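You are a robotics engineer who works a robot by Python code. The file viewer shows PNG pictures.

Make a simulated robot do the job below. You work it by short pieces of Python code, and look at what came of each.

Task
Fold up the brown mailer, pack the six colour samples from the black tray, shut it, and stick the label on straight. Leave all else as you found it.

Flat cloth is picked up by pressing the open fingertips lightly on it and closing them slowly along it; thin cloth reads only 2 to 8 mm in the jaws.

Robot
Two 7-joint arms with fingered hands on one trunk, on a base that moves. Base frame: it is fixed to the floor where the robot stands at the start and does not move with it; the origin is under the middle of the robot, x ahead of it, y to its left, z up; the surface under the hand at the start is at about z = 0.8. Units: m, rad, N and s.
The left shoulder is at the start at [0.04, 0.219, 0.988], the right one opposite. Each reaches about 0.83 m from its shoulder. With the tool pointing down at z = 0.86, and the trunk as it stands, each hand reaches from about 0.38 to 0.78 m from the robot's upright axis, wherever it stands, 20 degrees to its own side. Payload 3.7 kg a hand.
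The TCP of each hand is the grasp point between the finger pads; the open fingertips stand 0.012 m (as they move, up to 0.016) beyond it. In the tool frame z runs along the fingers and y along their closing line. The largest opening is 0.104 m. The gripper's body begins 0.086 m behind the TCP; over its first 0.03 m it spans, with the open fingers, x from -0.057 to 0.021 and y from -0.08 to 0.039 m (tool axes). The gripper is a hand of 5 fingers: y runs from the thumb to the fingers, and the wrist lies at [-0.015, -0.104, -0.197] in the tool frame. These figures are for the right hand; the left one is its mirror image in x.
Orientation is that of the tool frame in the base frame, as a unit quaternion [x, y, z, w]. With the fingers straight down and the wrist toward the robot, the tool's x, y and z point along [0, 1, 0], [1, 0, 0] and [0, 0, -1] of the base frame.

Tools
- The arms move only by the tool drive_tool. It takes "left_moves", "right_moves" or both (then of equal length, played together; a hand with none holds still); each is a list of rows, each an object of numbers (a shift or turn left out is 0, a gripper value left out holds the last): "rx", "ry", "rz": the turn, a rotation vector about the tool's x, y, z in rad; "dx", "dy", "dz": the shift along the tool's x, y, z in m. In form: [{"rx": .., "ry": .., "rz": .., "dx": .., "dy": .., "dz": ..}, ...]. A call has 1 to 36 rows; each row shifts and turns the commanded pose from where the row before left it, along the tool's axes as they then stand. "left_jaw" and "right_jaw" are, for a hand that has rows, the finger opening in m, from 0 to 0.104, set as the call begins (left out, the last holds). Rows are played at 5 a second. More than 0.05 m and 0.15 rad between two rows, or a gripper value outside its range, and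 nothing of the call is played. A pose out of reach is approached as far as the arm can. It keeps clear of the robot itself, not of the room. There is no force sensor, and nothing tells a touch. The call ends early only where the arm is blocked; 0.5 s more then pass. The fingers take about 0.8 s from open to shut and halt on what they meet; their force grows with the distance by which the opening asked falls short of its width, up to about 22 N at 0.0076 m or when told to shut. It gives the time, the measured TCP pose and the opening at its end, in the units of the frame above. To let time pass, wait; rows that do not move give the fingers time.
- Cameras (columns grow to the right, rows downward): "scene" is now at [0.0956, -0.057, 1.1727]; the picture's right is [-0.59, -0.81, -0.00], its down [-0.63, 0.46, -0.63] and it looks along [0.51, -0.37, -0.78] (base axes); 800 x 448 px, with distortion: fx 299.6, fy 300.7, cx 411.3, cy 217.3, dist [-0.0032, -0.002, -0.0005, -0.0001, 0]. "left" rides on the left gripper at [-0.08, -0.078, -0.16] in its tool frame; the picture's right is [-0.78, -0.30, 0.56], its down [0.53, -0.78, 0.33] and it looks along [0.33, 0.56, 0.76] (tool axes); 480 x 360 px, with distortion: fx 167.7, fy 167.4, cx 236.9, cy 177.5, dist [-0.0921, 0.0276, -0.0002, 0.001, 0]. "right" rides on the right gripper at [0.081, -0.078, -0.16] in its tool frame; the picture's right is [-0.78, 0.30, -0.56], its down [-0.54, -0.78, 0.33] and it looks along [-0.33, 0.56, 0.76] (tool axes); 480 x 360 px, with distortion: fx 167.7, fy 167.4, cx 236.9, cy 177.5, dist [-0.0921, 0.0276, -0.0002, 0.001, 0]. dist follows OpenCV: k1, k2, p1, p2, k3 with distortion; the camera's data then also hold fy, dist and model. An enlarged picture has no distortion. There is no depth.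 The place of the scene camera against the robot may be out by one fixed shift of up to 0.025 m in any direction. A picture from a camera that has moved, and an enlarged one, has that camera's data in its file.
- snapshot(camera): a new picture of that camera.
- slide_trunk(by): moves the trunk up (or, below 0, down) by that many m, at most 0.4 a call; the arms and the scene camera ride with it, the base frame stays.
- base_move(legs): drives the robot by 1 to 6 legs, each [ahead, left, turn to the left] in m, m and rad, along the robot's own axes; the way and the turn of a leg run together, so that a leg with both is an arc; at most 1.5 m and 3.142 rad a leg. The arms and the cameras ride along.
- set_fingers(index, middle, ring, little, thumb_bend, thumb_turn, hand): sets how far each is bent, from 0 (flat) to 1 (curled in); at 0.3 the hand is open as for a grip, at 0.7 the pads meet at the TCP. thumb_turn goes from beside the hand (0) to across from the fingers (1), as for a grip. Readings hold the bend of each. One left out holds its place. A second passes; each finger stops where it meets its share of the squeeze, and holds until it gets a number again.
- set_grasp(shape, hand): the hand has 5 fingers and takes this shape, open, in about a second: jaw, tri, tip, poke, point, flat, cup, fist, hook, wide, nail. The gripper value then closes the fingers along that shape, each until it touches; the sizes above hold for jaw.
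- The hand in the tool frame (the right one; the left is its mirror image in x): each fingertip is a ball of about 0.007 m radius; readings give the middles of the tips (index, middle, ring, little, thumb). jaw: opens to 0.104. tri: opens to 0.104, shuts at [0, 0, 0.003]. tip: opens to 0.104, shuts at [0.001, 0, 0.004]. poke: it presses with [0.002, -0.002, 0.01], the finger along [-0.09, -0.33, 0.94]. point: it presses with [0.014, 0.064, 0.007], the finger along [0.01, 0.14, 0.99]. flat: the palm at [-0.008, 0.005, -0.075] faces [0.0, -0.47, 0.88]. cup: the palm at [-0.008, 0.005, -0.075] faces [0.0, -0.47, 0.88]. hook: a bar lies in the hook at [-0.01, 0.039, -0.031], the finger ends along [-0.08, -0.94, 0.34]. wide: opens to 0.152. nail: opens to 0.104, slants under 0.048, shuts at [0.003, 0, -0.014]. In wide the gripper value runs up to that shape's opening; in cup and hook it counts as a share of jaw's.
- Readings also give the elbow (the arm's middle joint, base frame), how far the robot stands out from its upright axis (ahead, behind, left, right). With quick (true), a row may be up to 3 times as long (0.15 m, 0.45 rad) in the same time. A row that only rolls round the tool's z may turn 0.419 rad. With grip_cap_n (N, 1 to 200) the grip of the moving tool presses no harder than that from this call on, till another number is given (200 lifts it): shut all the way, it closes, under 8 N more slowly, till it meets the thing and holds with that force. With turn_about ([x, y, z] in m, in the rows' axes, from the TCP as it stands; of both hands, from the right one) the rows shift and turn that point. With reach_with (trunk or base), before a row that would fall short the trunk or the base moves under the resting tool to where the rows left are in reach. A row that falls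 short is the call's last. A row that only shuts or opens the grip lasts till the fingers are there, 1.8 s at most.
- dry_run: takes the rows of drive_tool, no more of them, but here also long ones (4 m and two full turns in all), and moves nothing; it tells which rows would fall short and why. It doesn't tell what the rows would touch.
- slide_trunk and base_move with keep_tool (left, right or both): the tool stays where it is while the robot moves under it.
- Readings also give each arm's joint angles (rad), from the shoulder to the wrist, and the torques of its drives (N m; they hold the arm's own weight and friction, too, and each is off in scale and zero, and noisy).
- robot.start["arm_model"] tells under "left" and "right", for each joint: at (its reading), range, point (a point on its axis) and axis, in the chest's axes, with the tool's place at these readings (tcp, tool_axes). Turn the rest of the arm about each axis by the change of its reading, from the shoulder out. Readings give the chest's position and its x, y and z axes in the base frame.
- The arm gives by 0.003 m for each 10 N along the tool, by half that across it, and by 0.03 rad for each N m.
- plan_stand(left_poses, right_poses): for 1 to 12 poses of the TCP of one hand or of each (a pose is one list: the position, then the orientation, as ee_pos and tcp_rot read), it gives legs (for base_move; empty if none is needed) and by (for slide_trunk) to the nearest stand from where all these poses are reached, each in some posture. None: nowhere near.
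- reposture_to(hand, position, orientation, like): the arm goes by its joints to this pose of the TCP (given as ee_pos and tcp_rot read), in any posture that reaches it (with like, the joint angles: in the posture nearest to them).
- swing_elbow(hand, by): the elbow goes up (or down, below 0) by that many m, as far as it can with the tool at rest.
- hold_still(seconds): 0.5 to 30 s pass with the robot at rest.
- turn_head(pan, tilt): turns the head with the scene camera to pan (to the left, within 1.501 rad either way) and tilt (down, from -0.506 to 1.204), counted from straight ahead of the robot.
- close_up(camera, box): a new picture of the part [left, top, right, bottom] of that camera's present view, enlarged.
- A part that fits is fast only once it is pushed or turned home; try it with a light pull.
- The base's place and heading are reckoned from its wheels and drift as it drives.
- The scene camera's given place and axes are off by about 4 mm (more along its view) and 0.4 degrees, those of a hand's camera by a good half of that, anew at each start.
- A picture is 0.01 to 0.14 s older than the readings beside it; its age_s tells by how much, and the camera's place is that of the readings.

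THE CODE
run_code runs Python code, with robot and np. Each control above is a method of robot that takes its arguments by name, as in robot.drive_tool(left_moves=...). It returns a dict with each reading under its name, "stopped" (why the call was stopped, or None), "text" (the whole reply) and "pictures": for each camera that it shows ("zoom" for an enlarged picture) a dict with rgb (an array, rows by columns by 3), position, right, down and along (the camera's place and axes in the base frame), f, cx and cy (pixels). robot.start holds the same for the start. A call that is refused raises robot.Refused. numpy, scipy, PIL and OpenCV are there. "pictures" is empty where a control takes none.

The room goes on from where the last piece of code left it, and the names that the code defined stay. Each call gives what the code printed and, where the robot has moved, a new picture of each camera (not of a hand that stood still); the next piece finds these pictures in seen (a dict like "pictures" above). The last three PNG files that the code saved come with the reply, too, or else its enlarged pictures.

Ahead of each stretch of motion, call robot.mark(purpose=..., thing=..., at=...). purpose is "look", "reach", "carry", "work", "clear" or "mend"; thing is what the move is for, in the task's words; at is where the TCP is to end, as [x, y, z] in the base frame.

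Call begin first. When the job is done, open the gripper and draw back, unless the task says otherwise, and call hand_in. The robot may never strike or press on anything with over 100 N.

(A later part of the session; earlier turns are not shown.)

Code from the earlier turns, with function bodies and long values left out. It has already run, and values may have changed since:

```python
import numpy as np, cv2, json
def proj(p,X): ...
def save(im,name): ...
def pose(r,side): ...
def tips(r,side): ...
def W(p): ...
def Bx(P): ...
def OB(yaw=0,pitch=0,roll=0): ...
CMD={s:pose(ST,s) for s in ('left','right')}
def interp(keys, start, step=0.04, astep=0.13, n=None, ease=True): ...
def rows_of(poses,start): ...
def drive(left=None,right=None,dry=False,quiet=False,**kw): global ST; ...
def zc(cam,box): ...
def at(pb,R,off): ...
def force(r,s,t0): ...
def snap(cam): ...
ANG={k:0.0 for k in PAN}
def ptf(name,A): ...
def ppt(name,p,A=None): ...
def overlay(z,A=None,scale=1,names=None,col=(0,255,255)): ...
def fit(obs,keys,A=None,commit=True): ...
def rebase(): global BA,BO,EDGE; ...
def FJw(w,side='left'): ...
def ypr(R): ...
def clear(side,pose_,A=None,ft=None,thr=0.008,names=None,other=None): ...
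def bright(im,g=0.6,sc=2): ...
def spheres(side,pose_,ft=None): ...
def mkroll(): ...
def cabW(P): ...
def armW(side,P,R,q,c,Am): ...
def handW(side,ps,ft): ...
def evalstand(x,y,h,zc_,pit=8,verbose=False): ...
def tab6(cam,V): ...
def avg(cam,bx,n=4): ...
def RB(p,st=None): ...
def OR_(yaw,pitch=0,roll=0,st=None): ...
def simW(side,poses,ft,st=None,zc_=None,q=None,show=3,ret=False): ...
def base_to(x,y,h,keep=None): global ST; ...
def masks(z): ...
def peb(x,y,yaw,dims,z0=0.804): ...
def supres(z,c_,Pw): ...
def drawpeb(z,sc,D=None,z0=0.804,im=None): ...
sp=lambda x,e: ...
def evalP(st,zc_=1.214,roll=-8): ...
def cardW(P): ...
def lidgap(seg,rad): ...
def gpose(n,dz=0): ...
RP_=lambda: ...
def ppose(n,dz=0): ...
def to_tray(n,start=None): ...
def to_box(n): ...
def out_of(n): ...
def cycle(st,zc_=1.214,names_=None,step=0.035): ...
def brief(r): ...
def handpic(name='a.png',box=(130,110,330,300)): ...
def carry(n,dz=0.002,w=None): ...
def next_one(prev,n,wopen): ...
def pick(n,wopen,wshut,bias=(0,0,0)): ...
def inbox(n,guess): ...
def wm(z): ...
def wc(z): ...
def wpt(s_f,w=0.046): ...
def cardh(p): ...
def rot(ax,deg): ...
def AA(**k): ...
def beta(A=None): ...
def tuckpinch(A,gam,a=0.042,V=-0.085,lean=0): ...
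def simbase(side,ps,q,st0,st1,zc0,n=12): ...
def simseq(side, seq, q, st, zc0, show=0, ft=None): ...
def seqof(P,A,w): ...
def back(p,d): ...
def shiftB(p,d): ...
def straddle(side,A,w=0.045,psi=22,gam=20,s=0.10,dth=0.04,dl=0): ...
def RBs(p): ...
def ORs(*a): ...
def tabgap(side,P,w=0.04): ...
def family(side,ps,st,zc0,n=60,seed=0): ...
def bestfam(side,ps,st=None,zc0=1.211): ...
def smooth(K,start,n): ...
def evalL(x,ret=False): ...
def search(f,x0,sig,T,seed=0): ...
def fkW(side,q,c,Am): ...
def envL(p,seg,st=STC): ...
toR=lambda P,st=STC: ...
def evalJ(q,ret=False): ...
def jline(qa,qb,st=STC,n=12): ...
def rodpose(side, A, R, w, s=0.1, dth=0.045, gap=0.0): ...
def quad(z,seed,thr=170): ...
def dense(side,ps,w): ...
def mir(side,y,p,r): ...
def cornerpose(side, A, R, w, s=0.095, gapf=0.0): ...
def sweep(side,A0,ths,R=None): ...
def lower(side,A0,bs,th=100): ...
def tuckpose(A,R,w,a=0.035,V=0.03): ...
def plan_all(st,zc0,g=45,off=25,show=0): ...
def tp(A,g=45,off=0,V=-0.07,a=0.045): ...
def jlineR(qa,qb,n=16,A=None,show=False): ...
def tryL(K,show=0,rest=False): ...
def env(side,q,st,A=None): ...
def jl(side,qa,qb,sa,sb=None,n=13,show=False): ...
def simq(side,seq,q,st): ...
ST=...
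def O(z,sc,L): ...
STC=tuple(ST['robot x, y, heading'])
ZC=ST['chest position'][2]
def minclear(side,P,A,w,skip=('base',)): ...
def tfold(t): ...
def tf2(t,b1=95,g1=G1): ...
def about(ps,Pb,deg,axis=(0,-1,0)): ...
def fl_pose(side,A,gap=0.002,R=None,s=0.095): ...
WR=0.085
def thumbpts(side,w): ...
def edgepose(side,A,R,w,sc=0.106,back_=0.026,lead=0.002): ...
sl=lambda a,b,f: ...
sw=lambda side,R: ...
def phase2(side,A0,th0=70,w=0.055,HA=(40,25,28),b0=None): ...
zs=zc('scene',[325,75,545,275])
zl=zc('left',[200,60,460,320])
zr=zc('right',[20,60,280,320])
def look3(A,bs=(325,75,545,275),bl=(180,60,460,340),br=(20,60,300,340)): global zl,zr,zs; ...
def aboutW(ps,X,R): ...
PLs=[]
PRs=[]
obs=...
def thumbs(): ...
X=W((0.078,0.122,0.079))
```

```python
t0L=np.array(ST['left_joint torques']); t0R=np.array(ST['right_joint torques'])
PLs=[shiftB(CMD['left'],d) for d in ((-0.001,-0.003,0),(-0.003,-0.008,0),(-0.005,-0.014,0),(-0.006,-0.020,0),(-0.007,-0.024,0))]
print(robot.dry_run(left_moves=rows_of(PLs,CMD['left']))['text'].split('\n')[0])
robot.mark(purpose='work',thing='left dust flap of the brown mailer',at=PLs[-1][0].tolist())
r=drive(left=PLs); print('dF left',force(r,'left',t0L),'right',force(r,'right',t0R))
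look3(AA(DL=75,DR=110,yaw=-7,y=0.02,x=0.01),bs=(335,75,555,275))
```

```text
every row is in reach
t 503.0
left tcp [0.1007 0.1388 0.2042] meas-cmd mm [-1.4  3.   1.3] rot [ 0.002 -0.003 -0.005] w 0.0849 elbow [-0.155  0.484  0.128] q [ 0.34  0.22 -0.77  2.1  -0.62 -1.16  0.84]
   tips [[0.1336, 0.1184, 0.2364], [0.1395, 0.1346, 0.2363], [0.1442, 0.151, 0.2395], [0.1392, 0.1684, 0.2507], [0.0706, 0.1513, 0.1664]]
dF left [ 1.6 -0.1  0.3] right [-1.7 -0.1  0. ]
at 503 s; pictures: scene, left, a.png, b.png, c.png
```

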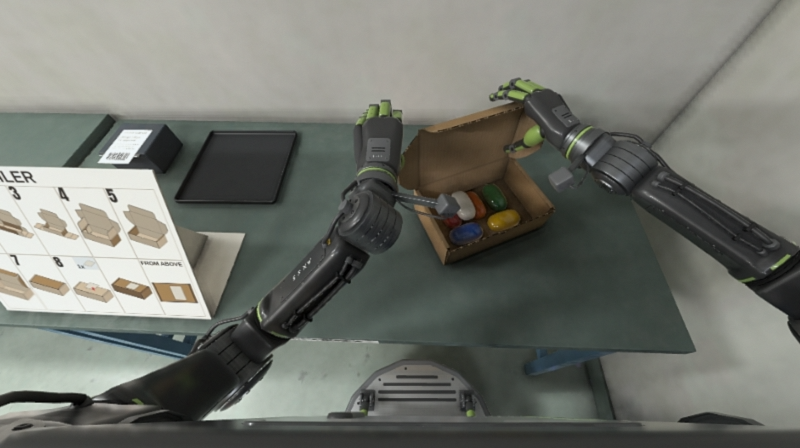

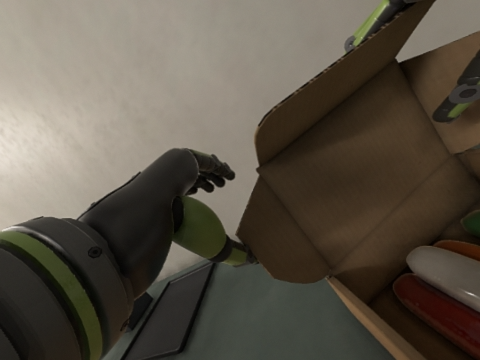

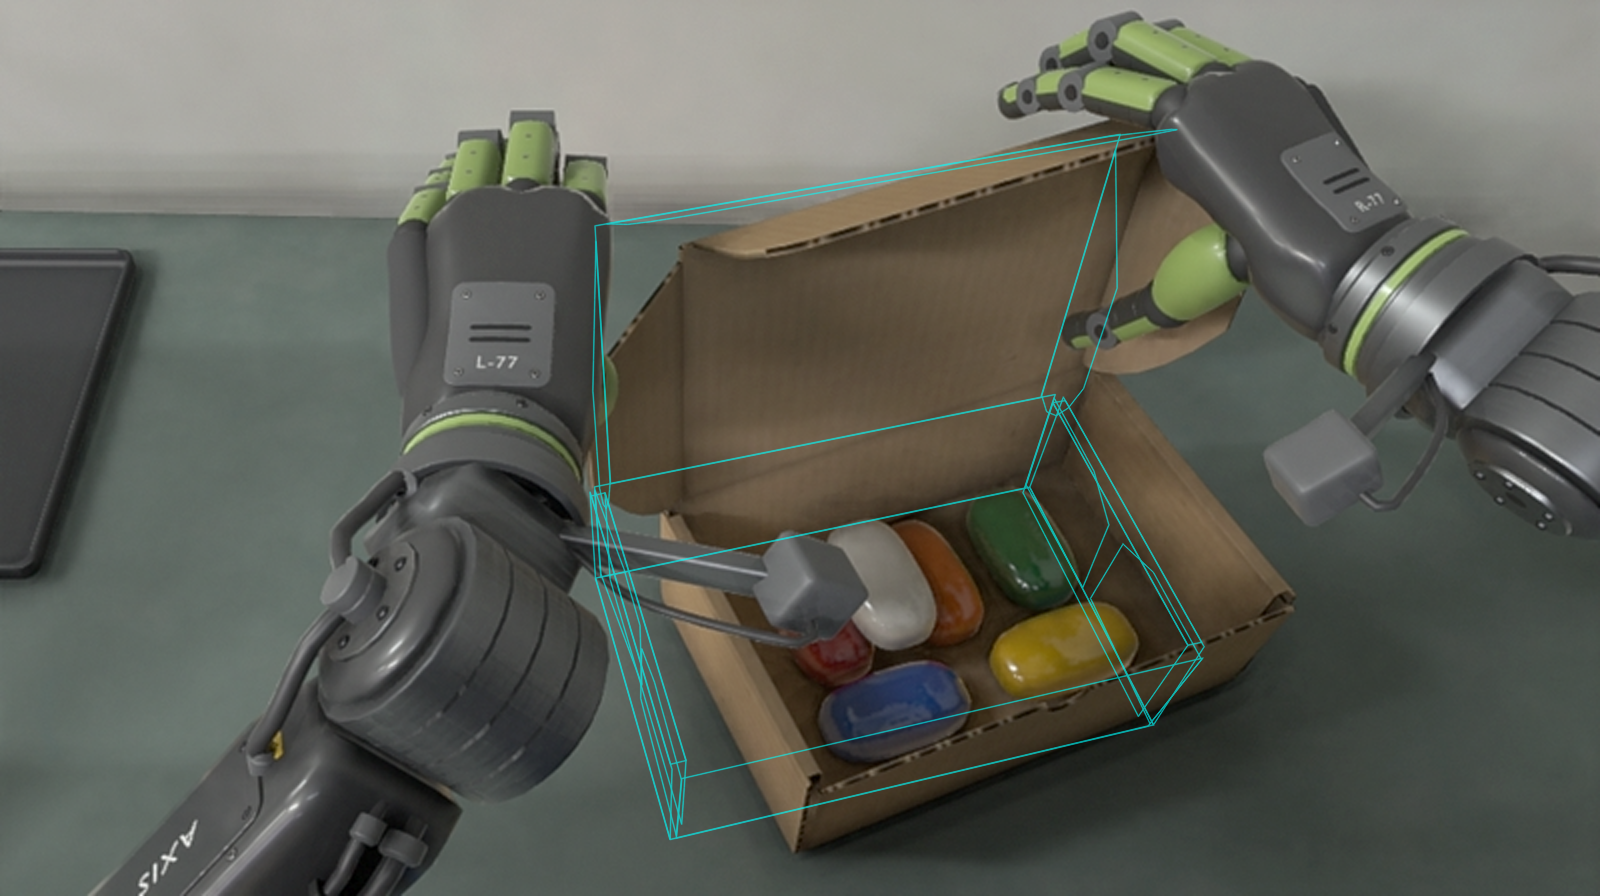

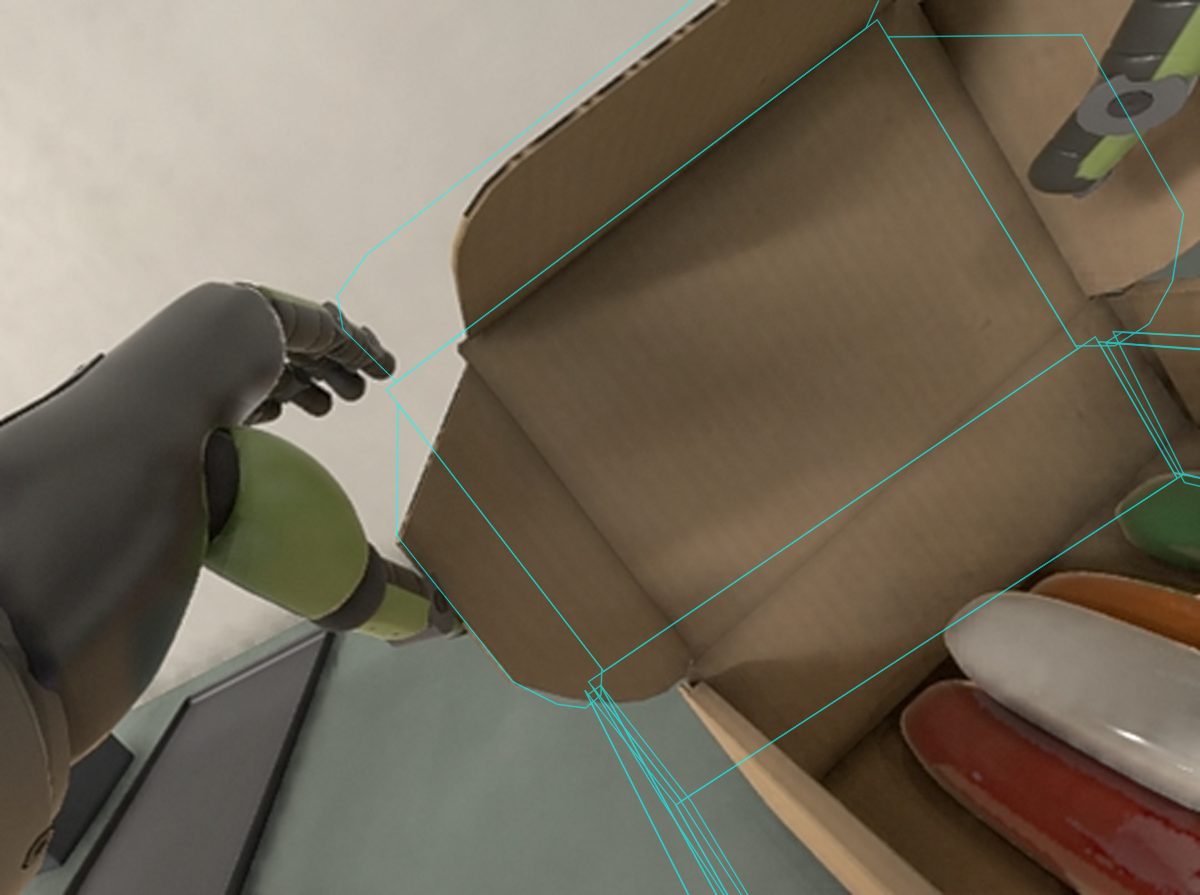

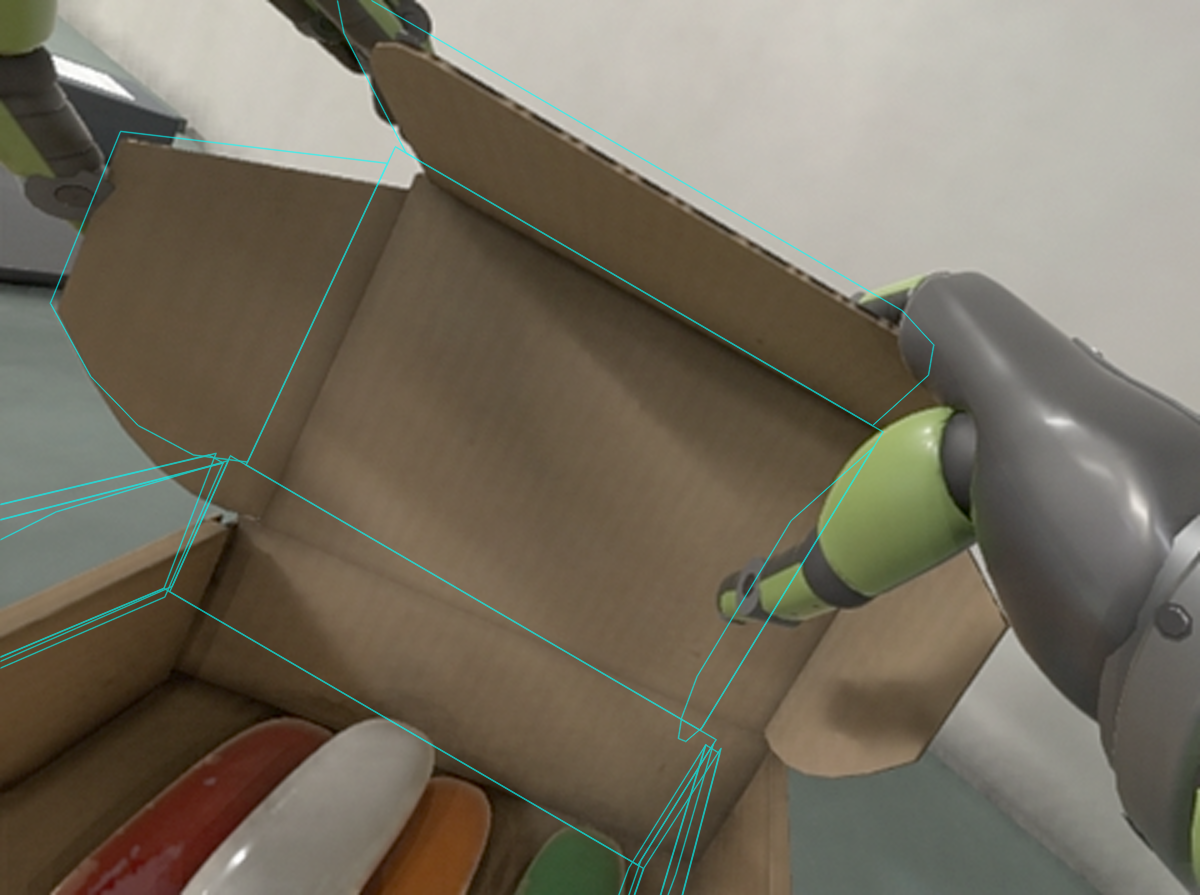

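```python
obs=O(zs,2,[(681,247,'lid',(0.3065,0.115)),(796,852,'base',(-0.079,0.128)),(1243,675,'base',(-0.079,-0.128)),(1052,702,'F',(-0.1525,0.0)),(1293,605,'F',(-0.1525,-0.123)),(1228,325,'DR',(0.22,-0.179)),(768,252,'tuck',(0.368,0.104))])
obs+=O(zl,2.5,[(458,347,'lid',(0.3065,0.115)),(398,540,'DL',(0.277,0.179)),(466,214,'tuck',(0.368,0.104)),(690,662,'lid',(0.154,0.114))])
obs+=O(zr,2.5,[(920,759,'DR',(0.22,-0.179)),(1007,627,'DR',(0.277,-0.179)),(57,303,'DL',(0.22,0.179)),(126,139,'DL',(0.277,0.179)),(417,175,'lid',(0.3065,0.115))])
A=fit(obs,['x','y','yaw','lid','tuck','DL','DR'],A=AA(DL=28,DR=57,tuck=63,yaw=2,y=-0.02)); rebase(); print(beta()); thumbs(); print(Bx(tips(ST,'right')).round(3),Bx(pose(ST,'right')[0]).round(3))
save(overlay(dict(zs,rgb=bright(zs['rgb'],0.8,1)),scale=2),'a.png'); save(overlay(dict(zr,rgb=bright(zr['rgb'],0.7,1)),scale=2),'c.png')
```

```text
{'x': 0.0016, 'y': -0.0223, 'yaw': 1.3, 'lid': -1.2, 'tuck': 60.0, 'DL': 30.4, 'DR': 70.1} res mm [0.8 2.9 2.6 7.1 0.5 2.4 0.4 1.1 1.3 1.5 2.3 0.6 1.7 1.  1.4 1.6]
frame [ 0.4439 -0.3888  0.8   ] 18.074166017947515 edge -0.11737215522847712
93.61304899182063
left [-23.7  45.    0. ] thumb [0.0729 0.172  0.1664] on flap [ 0.089   0.0567 -0.016 ] {'DL': ('th', -3)}
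right [10.4 46.6  6.8] thumb [ 0.0402 -0.0574  0.1656] on flap [ 0.0861 -0.0251  0.0703] {'lid': ('f0', 7), 'tuck': ('palm', -9)}
[[ 0.109 -0.047  0.238]
 [ 0.112 -0.064  0.236]
 [ 0.113 -0.081  0.236]
 [ 0.106 -0.098  0.25 ]
 [ 0.04  -0.057  0.166]] [ 0.073 -0.056  0.204]
at 503 s; pictures: a.png, c.png
```

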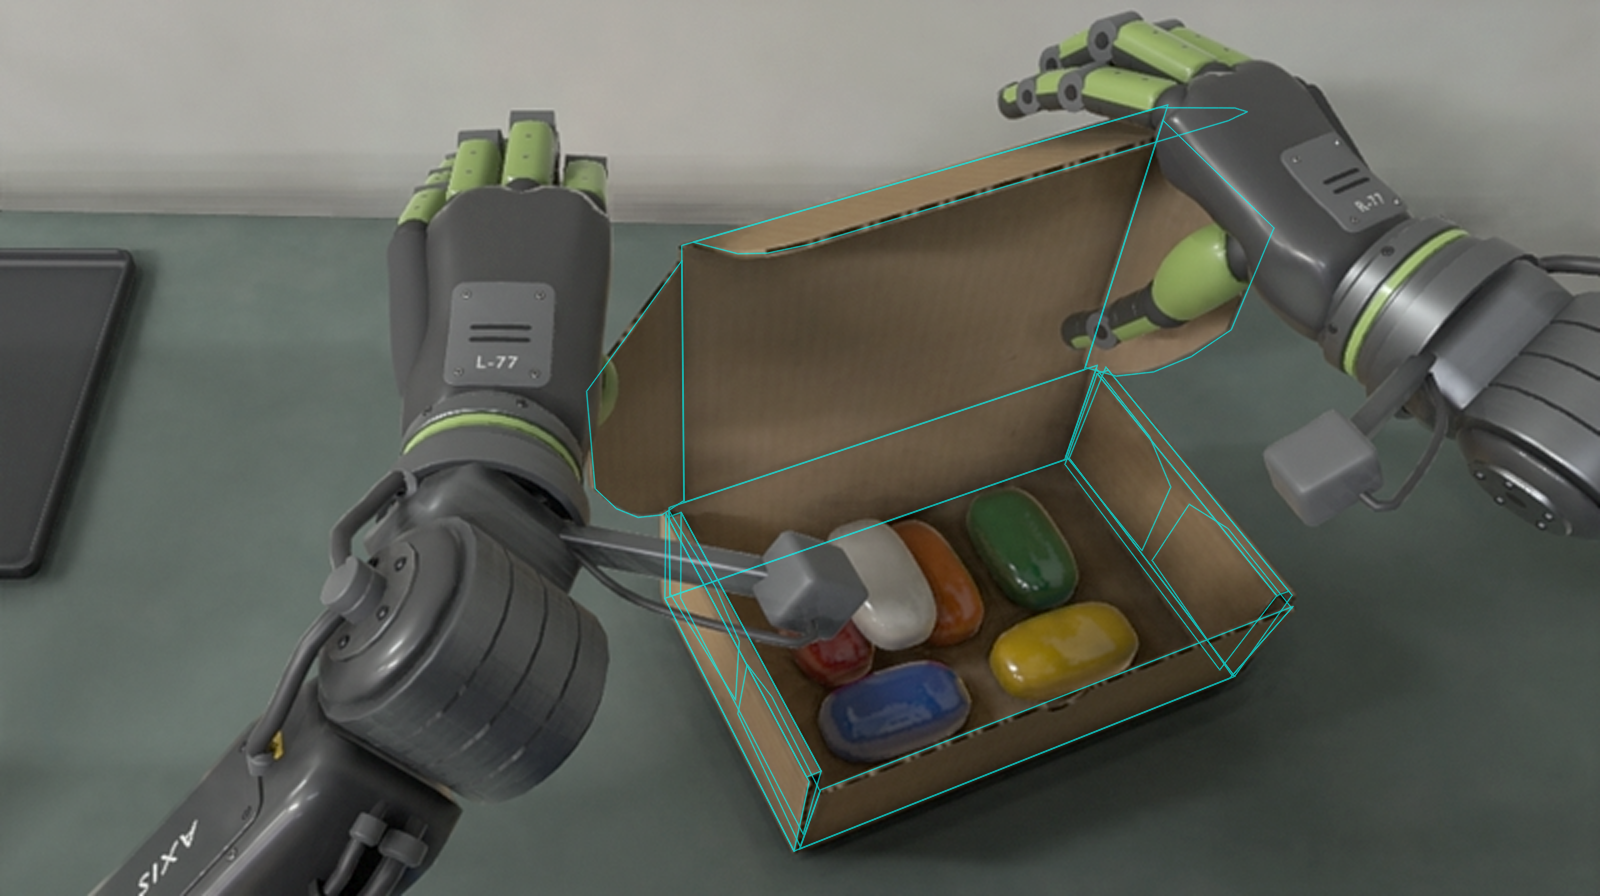

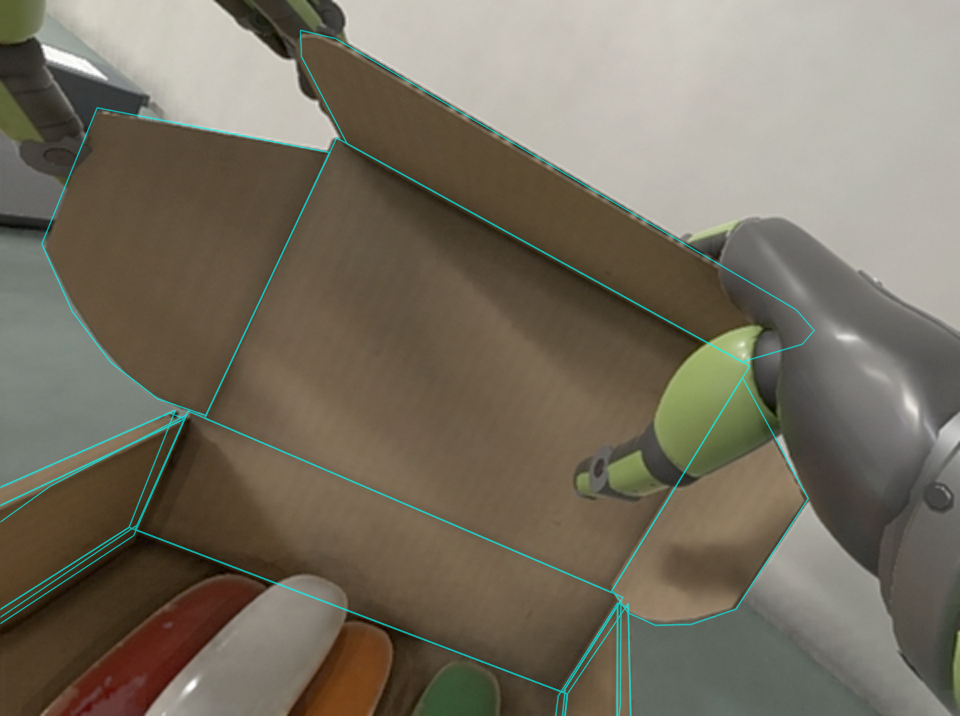

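```python
A1=AA(DL=12,tuck=52,beta=94.5); RLc=OB(-20,45,0); RRc=OB(8,45,0)
eL=edgepose('left',A1,RLc,WR,sc=0.106,back_=0.028,lead=-0.002)[0]
pR=at(ppt('tuck',(0.3065+0.043,-0.06),A1),RRc,(-0.002,0,0.0035))
PLs=interp([shiftB((CMD['left'][0],sl(CMD['left'][1],RLc,0.4)),(0.010,0.007,0)),eL],CMD['left'],n=5); PRs=interp([shiftB(pR,(0,0,-0.012)),pR],CMD['right'],n=5)
print(Bx(CMD['left'][0]).round(3),Bx(eL[0]).round(3),Bx(pR[0]).round(3),clear('right',pR,A1,FJw(0.035,'right'),thr=0.02))
print(simseq('left',seqof(PLs,ANG,WR),np.array(ST['left_joint angles']),STC,ZC,show=6)[1]); print(simseq('right',seqof(PRs,ANG,WR),np.array(ST['right_joint angles']),STC,ZC,show=2)[1])
t=robot.dry_run(left_moves=rows_of(PLs,CMD['left']),right_moves=rows_of(PRs,CMD['right']))['text'].split('\n')[0]; print(t); assert 'every row' in t
t0L=np.array(ST['left_joint torques']); t0R=np.array(ST['right_joint torques'])
robot.mark(purpose='mend',thing='tuck flap and left dust flap of the brown mailer',at=pR[0].tolist())
r=drive(left=PLs,right=PRs,right_jaw=0.04); print('dF left',force(r,'left',t0L),'right',force(r,'right',t0R))
look3(A1,bs=(345,75,565,275),br=(20,110,320,360))
```

```text
[0.104 0.156 0.203] [0.13  0.173 0.199] [ 0.06  -0.058  0.262] {'tuck': ('tip0', 16)}
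0 e0.000 m0.44 card0.141 cab0.479 lid0.131 tab0.066 sw0.35 dq0.03 el [0.15 0.05 0.93] [ 0.34  0.2  -0.77  2.07 -0.64 -1.16  0.86]
4 e0.000 m0.48 card0.137 cab0.479 lid0.118 tab0.068 sw0.36 dq0.01 el [0.15 0.05 0.93] [ 0.35  0.22 -0.73  2.04 -0.65 -1.15  0.88]
err 0.0001 marg 0.44 card 0.137 cab 0.479 lid 0.118 table 0.066 sw 0.35 dq 0.03
0 e0.000 m0.67 card0.565 cab0.170 lid0.128 tab0.212 sw0.40 dq0.02 el [ 0.1  -0.69  1.07] [ 0.65  0.97 -0.86  1.84  0.45 -0.17  0.75]
2 e0.000 m0.57 card0.562 cab0.170 lid0.140 tab0.226 sw0.38 dq0.06 el [ 0.1  -0.7   1.09] [ 0.68  1.01 -0.83  1.94  0.44 -0.29  0.74]
4 e0.000 m0.53 card0.563 cab0.170 lid0.149 tab0.238 sw0.37 dq0.02 el [ 0.1 -0.7  1.1] [ 0.74  1.04 -0.84  1.98  0.47 -0.35  0.74]
err 0.0001 marg 0.53 card 0.562 cab 0.170 lid 0.128 table 0.212 sw 0.37 dq 0.06
every row is in reach
t 504.5
left tcp [0.1296 0.1745 0.202 ] meas-cmd mm [-0.5  1.7  2.6] rot [ 0.003  0.002 -0.004] w 0.0856 elbow [-0.139  0.511  0.128] q [ 0.34  0.22 -0.72  2.06 -0.63 -1.16  0.86]
   tips [[0.1635, 0.1554, 0.234], [0.1687, 0.172, 0.2339], [0.1728, 0.1885, 0.2371], [0.1671, 0.2057, 0.2483], [0.0989, 0.1857, 0.1644]]
right tcp [ 0.0579 -0.0582  0.2619] meas-cmd mm [-1.9  0.1  0.1] rot [ 0.     0.002 -0.001] w 0.0383 elbow [-0.428 -0.193  0.295] q [ 0.72  1.03 -0.82  2.    0.47 -0.38  0.73]
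   tips [[0.0779, -0.0495, 0.2763], [0.0794, -0.0664, 0.2775], [0.0805, -0.0831, 0.2822], [0.0755, -0.0978, 0.2918], [0.0424, -0.0602, 0.2438]]
dF left [-1.7  5.5  0.7] right [ 1.5 -2.9  1.1]
at 504 s; pictures: scene, right, left, a.png, b.png, c.png
```

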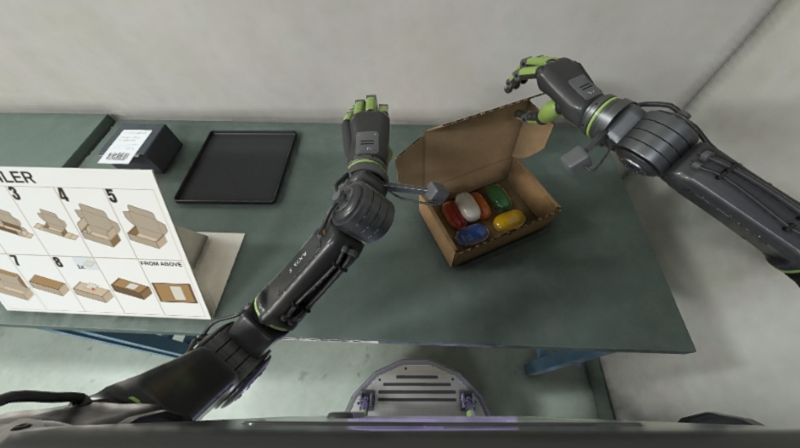

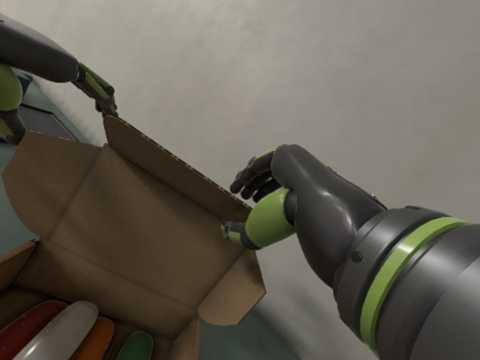

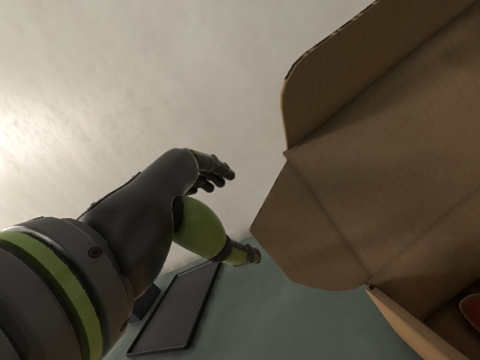

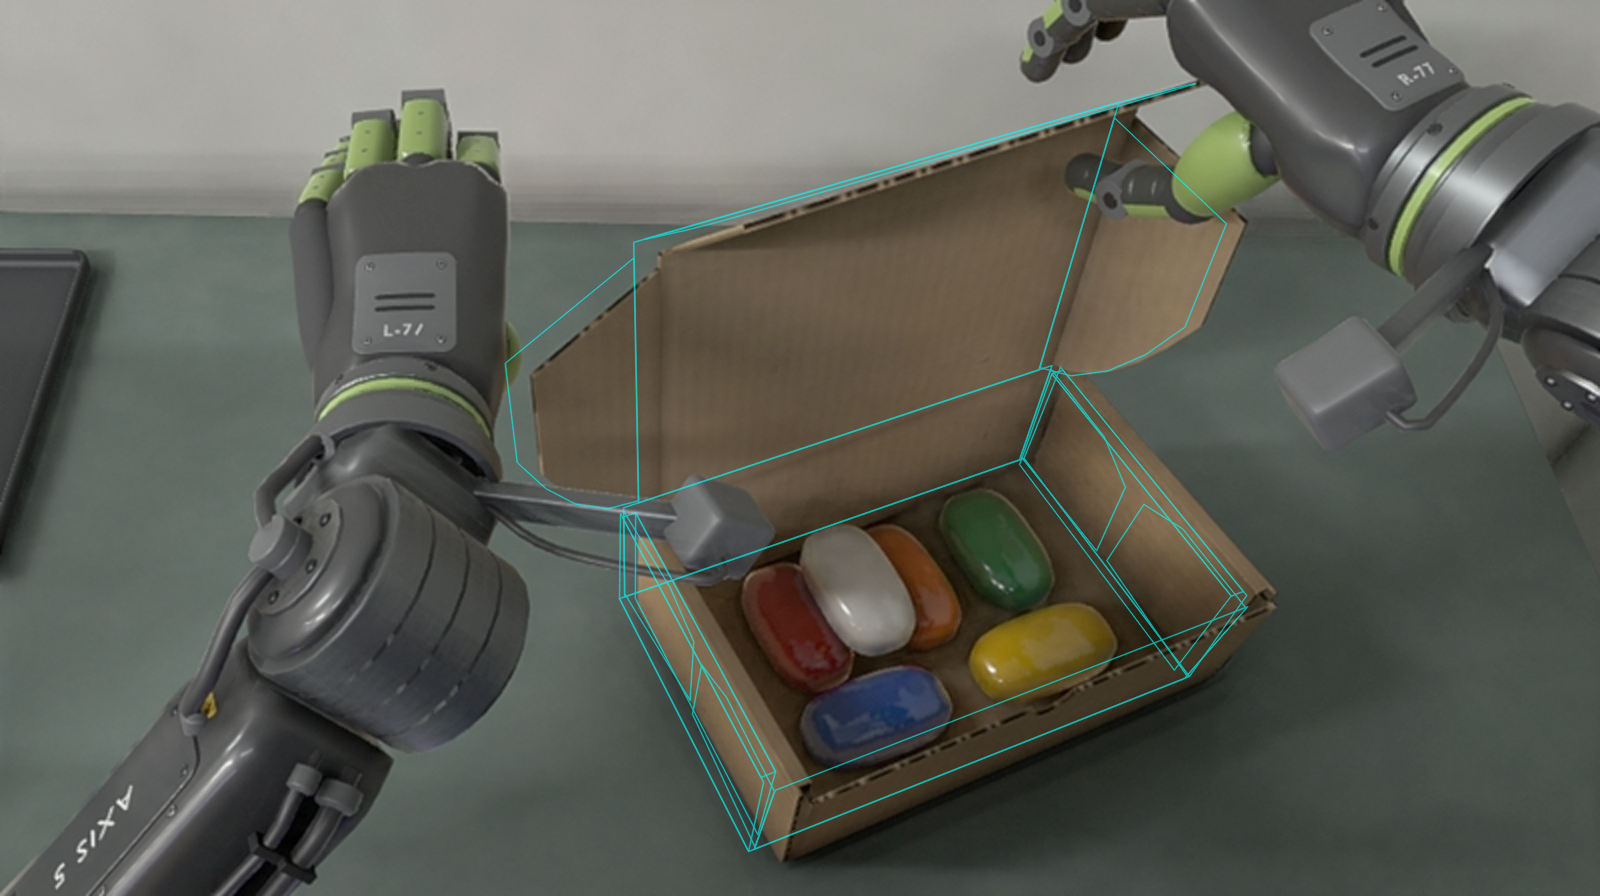

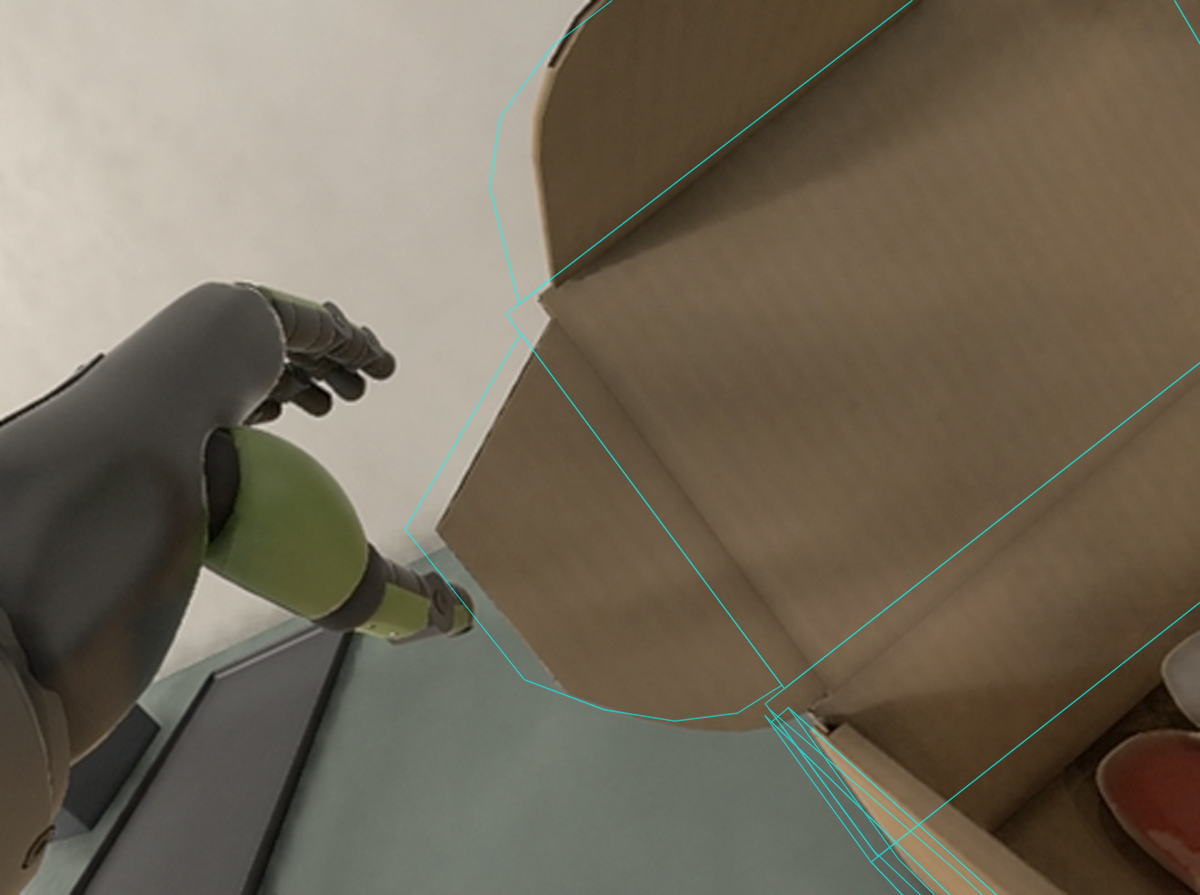

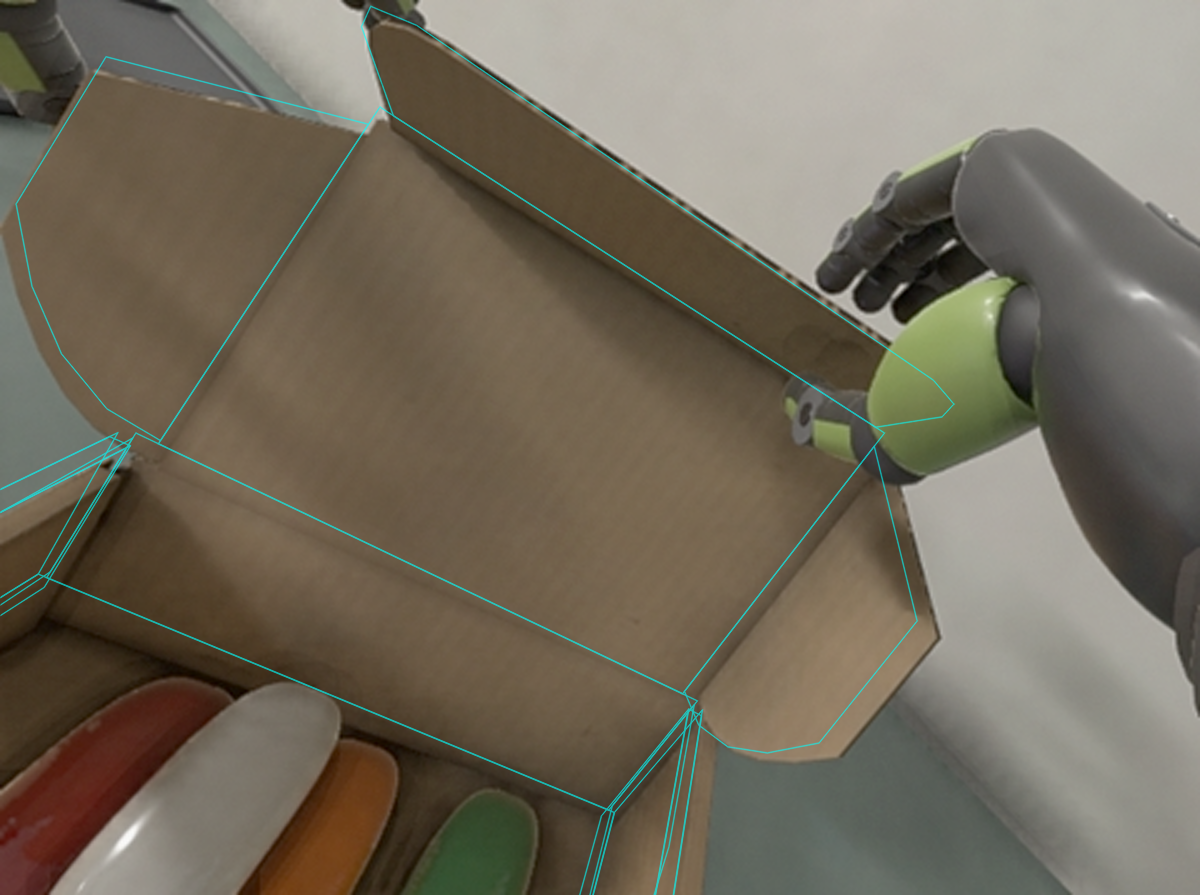

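```python
obs=O(zs,2,[(657,255,'lid',(0.3065,0.115)),(785,863,'base',(-0.079,0.128)),(1041,704,'F',(-0.1525,0.0)),(1274,604,'F',(-0.1525,-0.123)),(1202,326,'DR',(0.22,-0.179)),(1245,222,'DR',(0.277,-0.179)),(531,377,'DL',(0.277,0.179)),(543,473,'DL',(0.22,0.179))])
obs+=O(zl,2.5,[(537,299,'lid',(0.3065,0.115)),(435,530,'DL',(0.277,0.179)),(551,66,'tuck',(0.368,0.104)),(830,694,'lid',(0.154,0.114))])
obs+=O(zr,2.5,[(840,758,'DR',(0.22,-0.179)),(940,638,'DR',(0.277,-0.179)),(0,235,'DL',(0.22,0.179)),(87,70,'DL',(0.277,0.179)),(377,118,'lid',(0.3065,0.115))])
A=fit(obs,['x','y','yaw','lid','tuck','DL','DR'],A=dict(A1,y=-0.012,yaw=1)); rebase(); print(beta()); thumbs()
Rp,t=ptf('tuck',ANG); print(((Bx(tips(ST,'right'))-t)@Rp-[0.3065,0,0]).round(4))
```

```text
{'x': -0.0072, 'y': -0.0098, 'yaw': 1.7, 'lid': -2.4, 'tuck': 52.1, 'DL': 11.3, 'DR': 70.6} res mm [1.2 3.5 5.7 0.2 0.9 0.5 0.4 1.2 0.4 0.9 0.6 0.7 0.8 0.8 3.4 0.2 0.6]
frame [ 0.4401 -0.4003  0.8   ] 19.7347200561528 edge -0.1101240055976407
94.82569960880161
left [-21.7  45.    0. ] thumb [0.1117 0.1923 0.1644] on flap [ 0.0899  0.0714 -0.0368] {'DL': ('th', 11)}
right [ 6.3 45.   0. ] thumb [ 0.0482 -0.0518  0.2438] on flap [ 0.1636 -0.0241  0.0755] {'tuck': ('tip4', 13)}
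[[ 0.0395 -0.0422 -0.0263]
 [ 0.0396 -0.0592 -0.028 ]
 [ 0.0423 -0.0758 -0.0318]
 [ 0.0528 -0.0904 -0.0351]
 [ 0.0437 -0.0518  0.0218]]
at 504 s; pictures: none, as the robot has not moved
```

```python
RLc=OB(-20,45,0); eL=edgepose('left',ANG,RLc,WR,sc=0.106,back_=0.027,lead=0.0)[0]
PLs=interp([eL],CMD['left'],n=5); pR=CMD['right']; pR=(pR[0]+pR[1]@np.array([0,-0.002,0]),pR[1])
r=drive(left=PLs+[eL],right=[pR]*6,right_jaw=0.0); print(r['right_fingertips'])
t0L=np.array(ST['left_joint torques']); t0R=np.array(ST['right_joint torques'])
zl=zc('left',[190,120,350,300]); zr=zc('right',[170,140,330,300]); save(overlay(dict(zl,rgb=bright(zl['rgb'],0.75,1)),scale=2),'b.png'); save(overlay(dict(zr,rgb=bright(zr['rgb'],0.7,1)),scale=2),'c.png')
```

```text
t 506.2
left tcp [0.1299 0.173  0.2   ] meas-cmd mm [-0.9  1.9 -0.2] rot [-0.001 -0.    -0.   ] w 0.0856 elbow [-0.111  0.518  0.135] q [ 0.38  0.22 -0.8   2.05 -0.69 -1.23  0.93]
   tips [[0.1638, 0.1542, 0.2321], [0.1689, 0.1707, 0.232], [0.1729, 0.1873, 0.2351], [0.1671, 0.2045, 0.2463], [0.0992, 0.1839, 0.1623]]
right tcp [ 0.0628 -0.051   0.2605] meas-cmd mm [-1.4 -0.3  0.1] rot [ 0.003 -0.002  0.   ] w 0.0013 elbow [-0.428 -0.169  0.296] q [ 0.72  1.03 -0.82  2.    0.46 -0.37  0.74]
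   tips [[0.0699, -0.0443, 0.2614], [0.0694, -0.0613, 0.2604], [0.0701, -0.0781, 0.2621], [0.0632, -0.0934, 0.2732], [0.0556, -0.0517, 0.2496]]
[[0.0059, 0.0061, 0.0049], [-0.011, 0.0038, 0.0039], [-0.0277, 0.0042, 0.0019], [-0.0422, 0.006, -0.0121], [0.0001, -0.0128, 0.0026]]
at 506 s; pictures: scene, right, left, b.png, c.png
```

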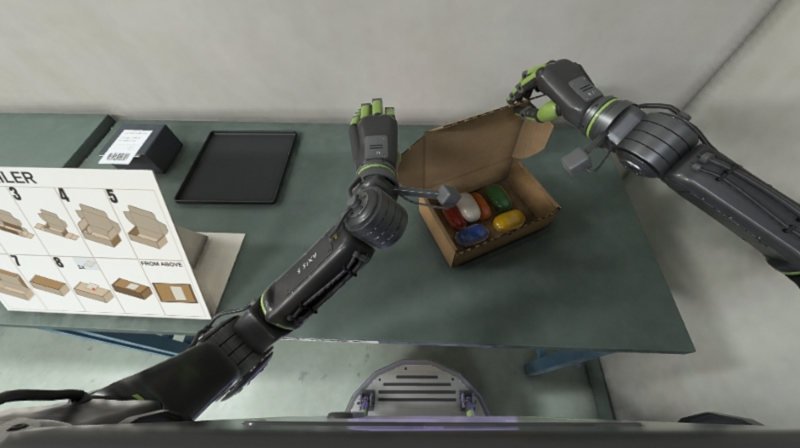

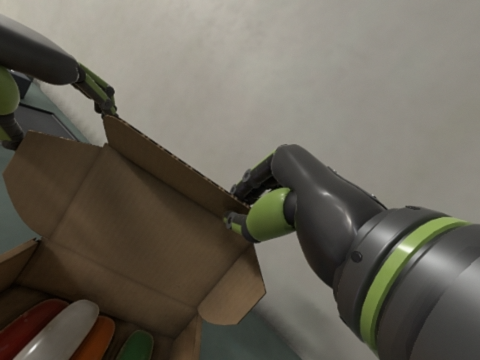

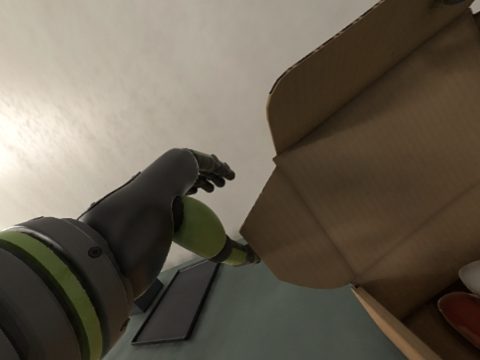

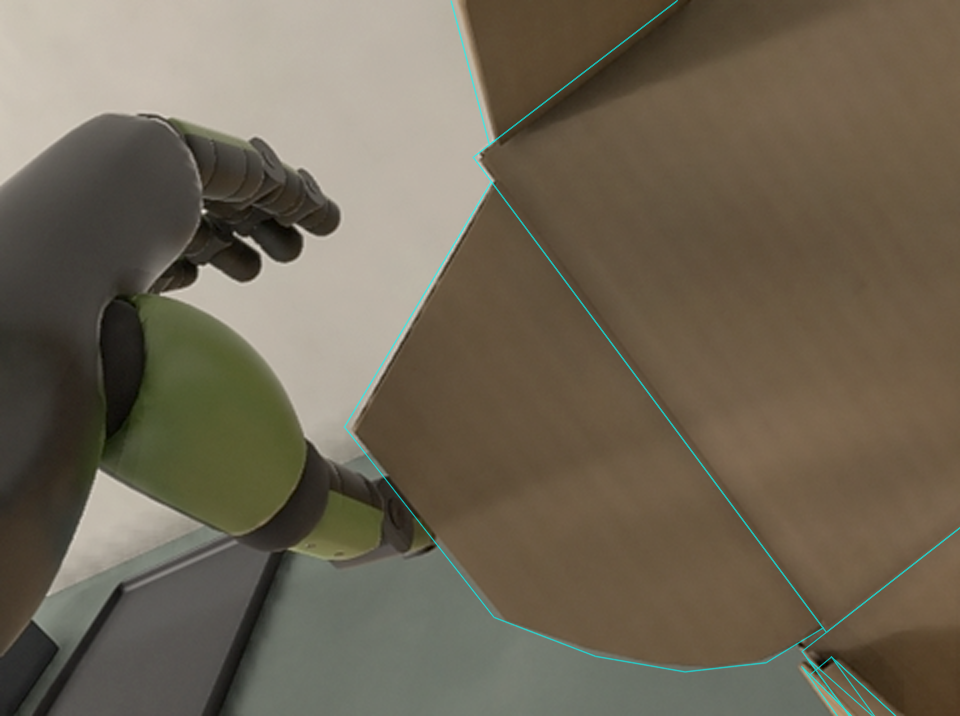

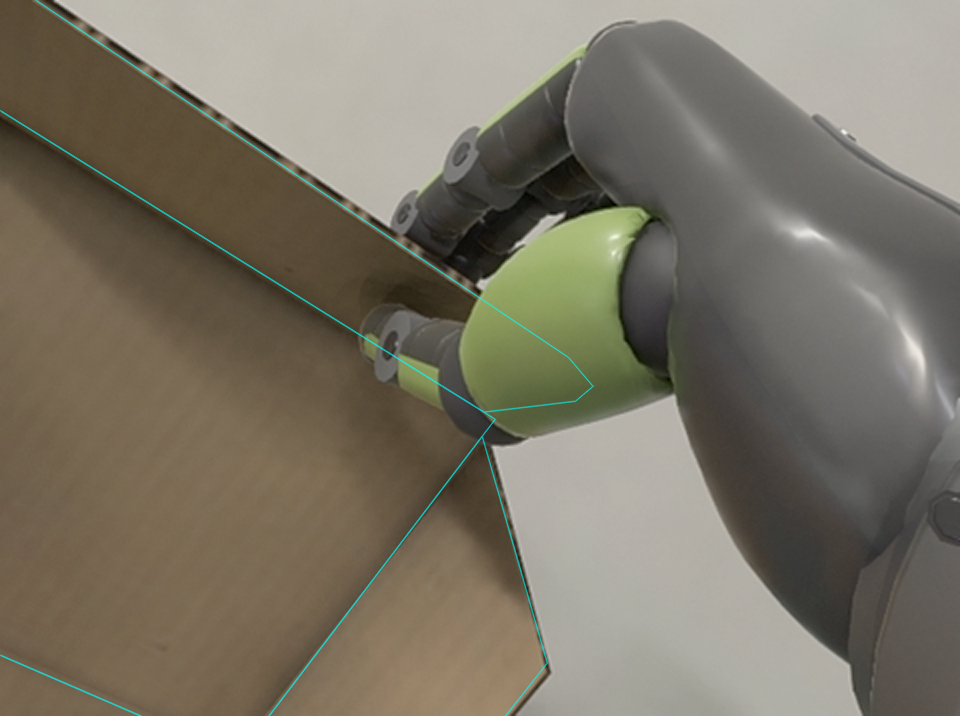

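```python
PLs=[]
for t,ld,bk in ((16,0.003,0),(23,0.005,0),(31,0.007,0),(40,0.008,0),(50,0.008,0.001),(60,0.007,0.002),(70,0.006,0.004),(77,0.005,0.005),(80,0.005,0.005)):
    PLs.append(shiftB(edgepose('left',AA(DL=t),RLc,WR,sc=0.106,back_=0.027,lead=ld)[0],(bk,0,0)))
print([Bx(p[0]).round(3).tolist() for p in PLs]); print(clear('left',PLs[-1],AA(DL=84,yaw=-1),FJw(WR,'left'),thr=0.015,other=spheres('right',CMD['right'])))
t=robot.dry_run(left_moves=rows_of(PLs,CMD['left']))['text'].split('\n')[0]; print(t); assert 'every row' in t
robot.mark(purpose='work',thing='left dust flap of the brown mailer',at=PLs[-1][0].tolist())
r=drive(left=PLs); print('dF left',force(r,'left',t0L),'right',force(r,'right',t0R)); print(r['right_fingertips'])
look3(AA(DL=82),bs=(355,75,575,275),br=(0,110,320,360))
```

```text
[[0.126, 0.167, 0.201], [0.118, 0.162, 0.201], [0.11, 0.156, 0.202], [0.102, 0.15, 0.203], [0.095, 0.142, 0.203], [0.09, 0.134, 0.204], [0.087, 0.125, 0.204], [0.086, 0.118, 0.204], [0.085, 0.115, 0.204]]
{'lid': ('f0', 10), 'tuck': ('f0', -1), 'DL': ('tip4', -1)}
every row is in reach
t 508.5
left tcp [0.0838 0.118  0.2058] meas-cmd mm [-1.2  3.1  1.3] rot [-0.001  0.002 -0.007] w 0.0872 elbow [-0.132  0.462  0.131] q [ 0.39  0.04 -0.92  1.97 -0.83 -1.32  0.92]
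   tips [[0.1177, 0.099, 0.2378], [0.1229, 0.1155, 0.2377], [0.127, 0.132, 0.2408], [0.1214, 0.1493, 0.252], [0.0525, 0.1279, 0.1682]]
dF left [ 0.9 -8.5 -0.6] right [ 0.5  3.3 -0.4]
[[0.007, 0.0029, 0.004], [-0.0114, 0.002, 0.003], [-0.0283, 0.0, -0.0003], [-0.0425, 0.0017, -0.0119], [-0.0006, -0.0085, 0.0034]]
at 508 s; pictures: scene, left, a.png, b.png, c.png
```

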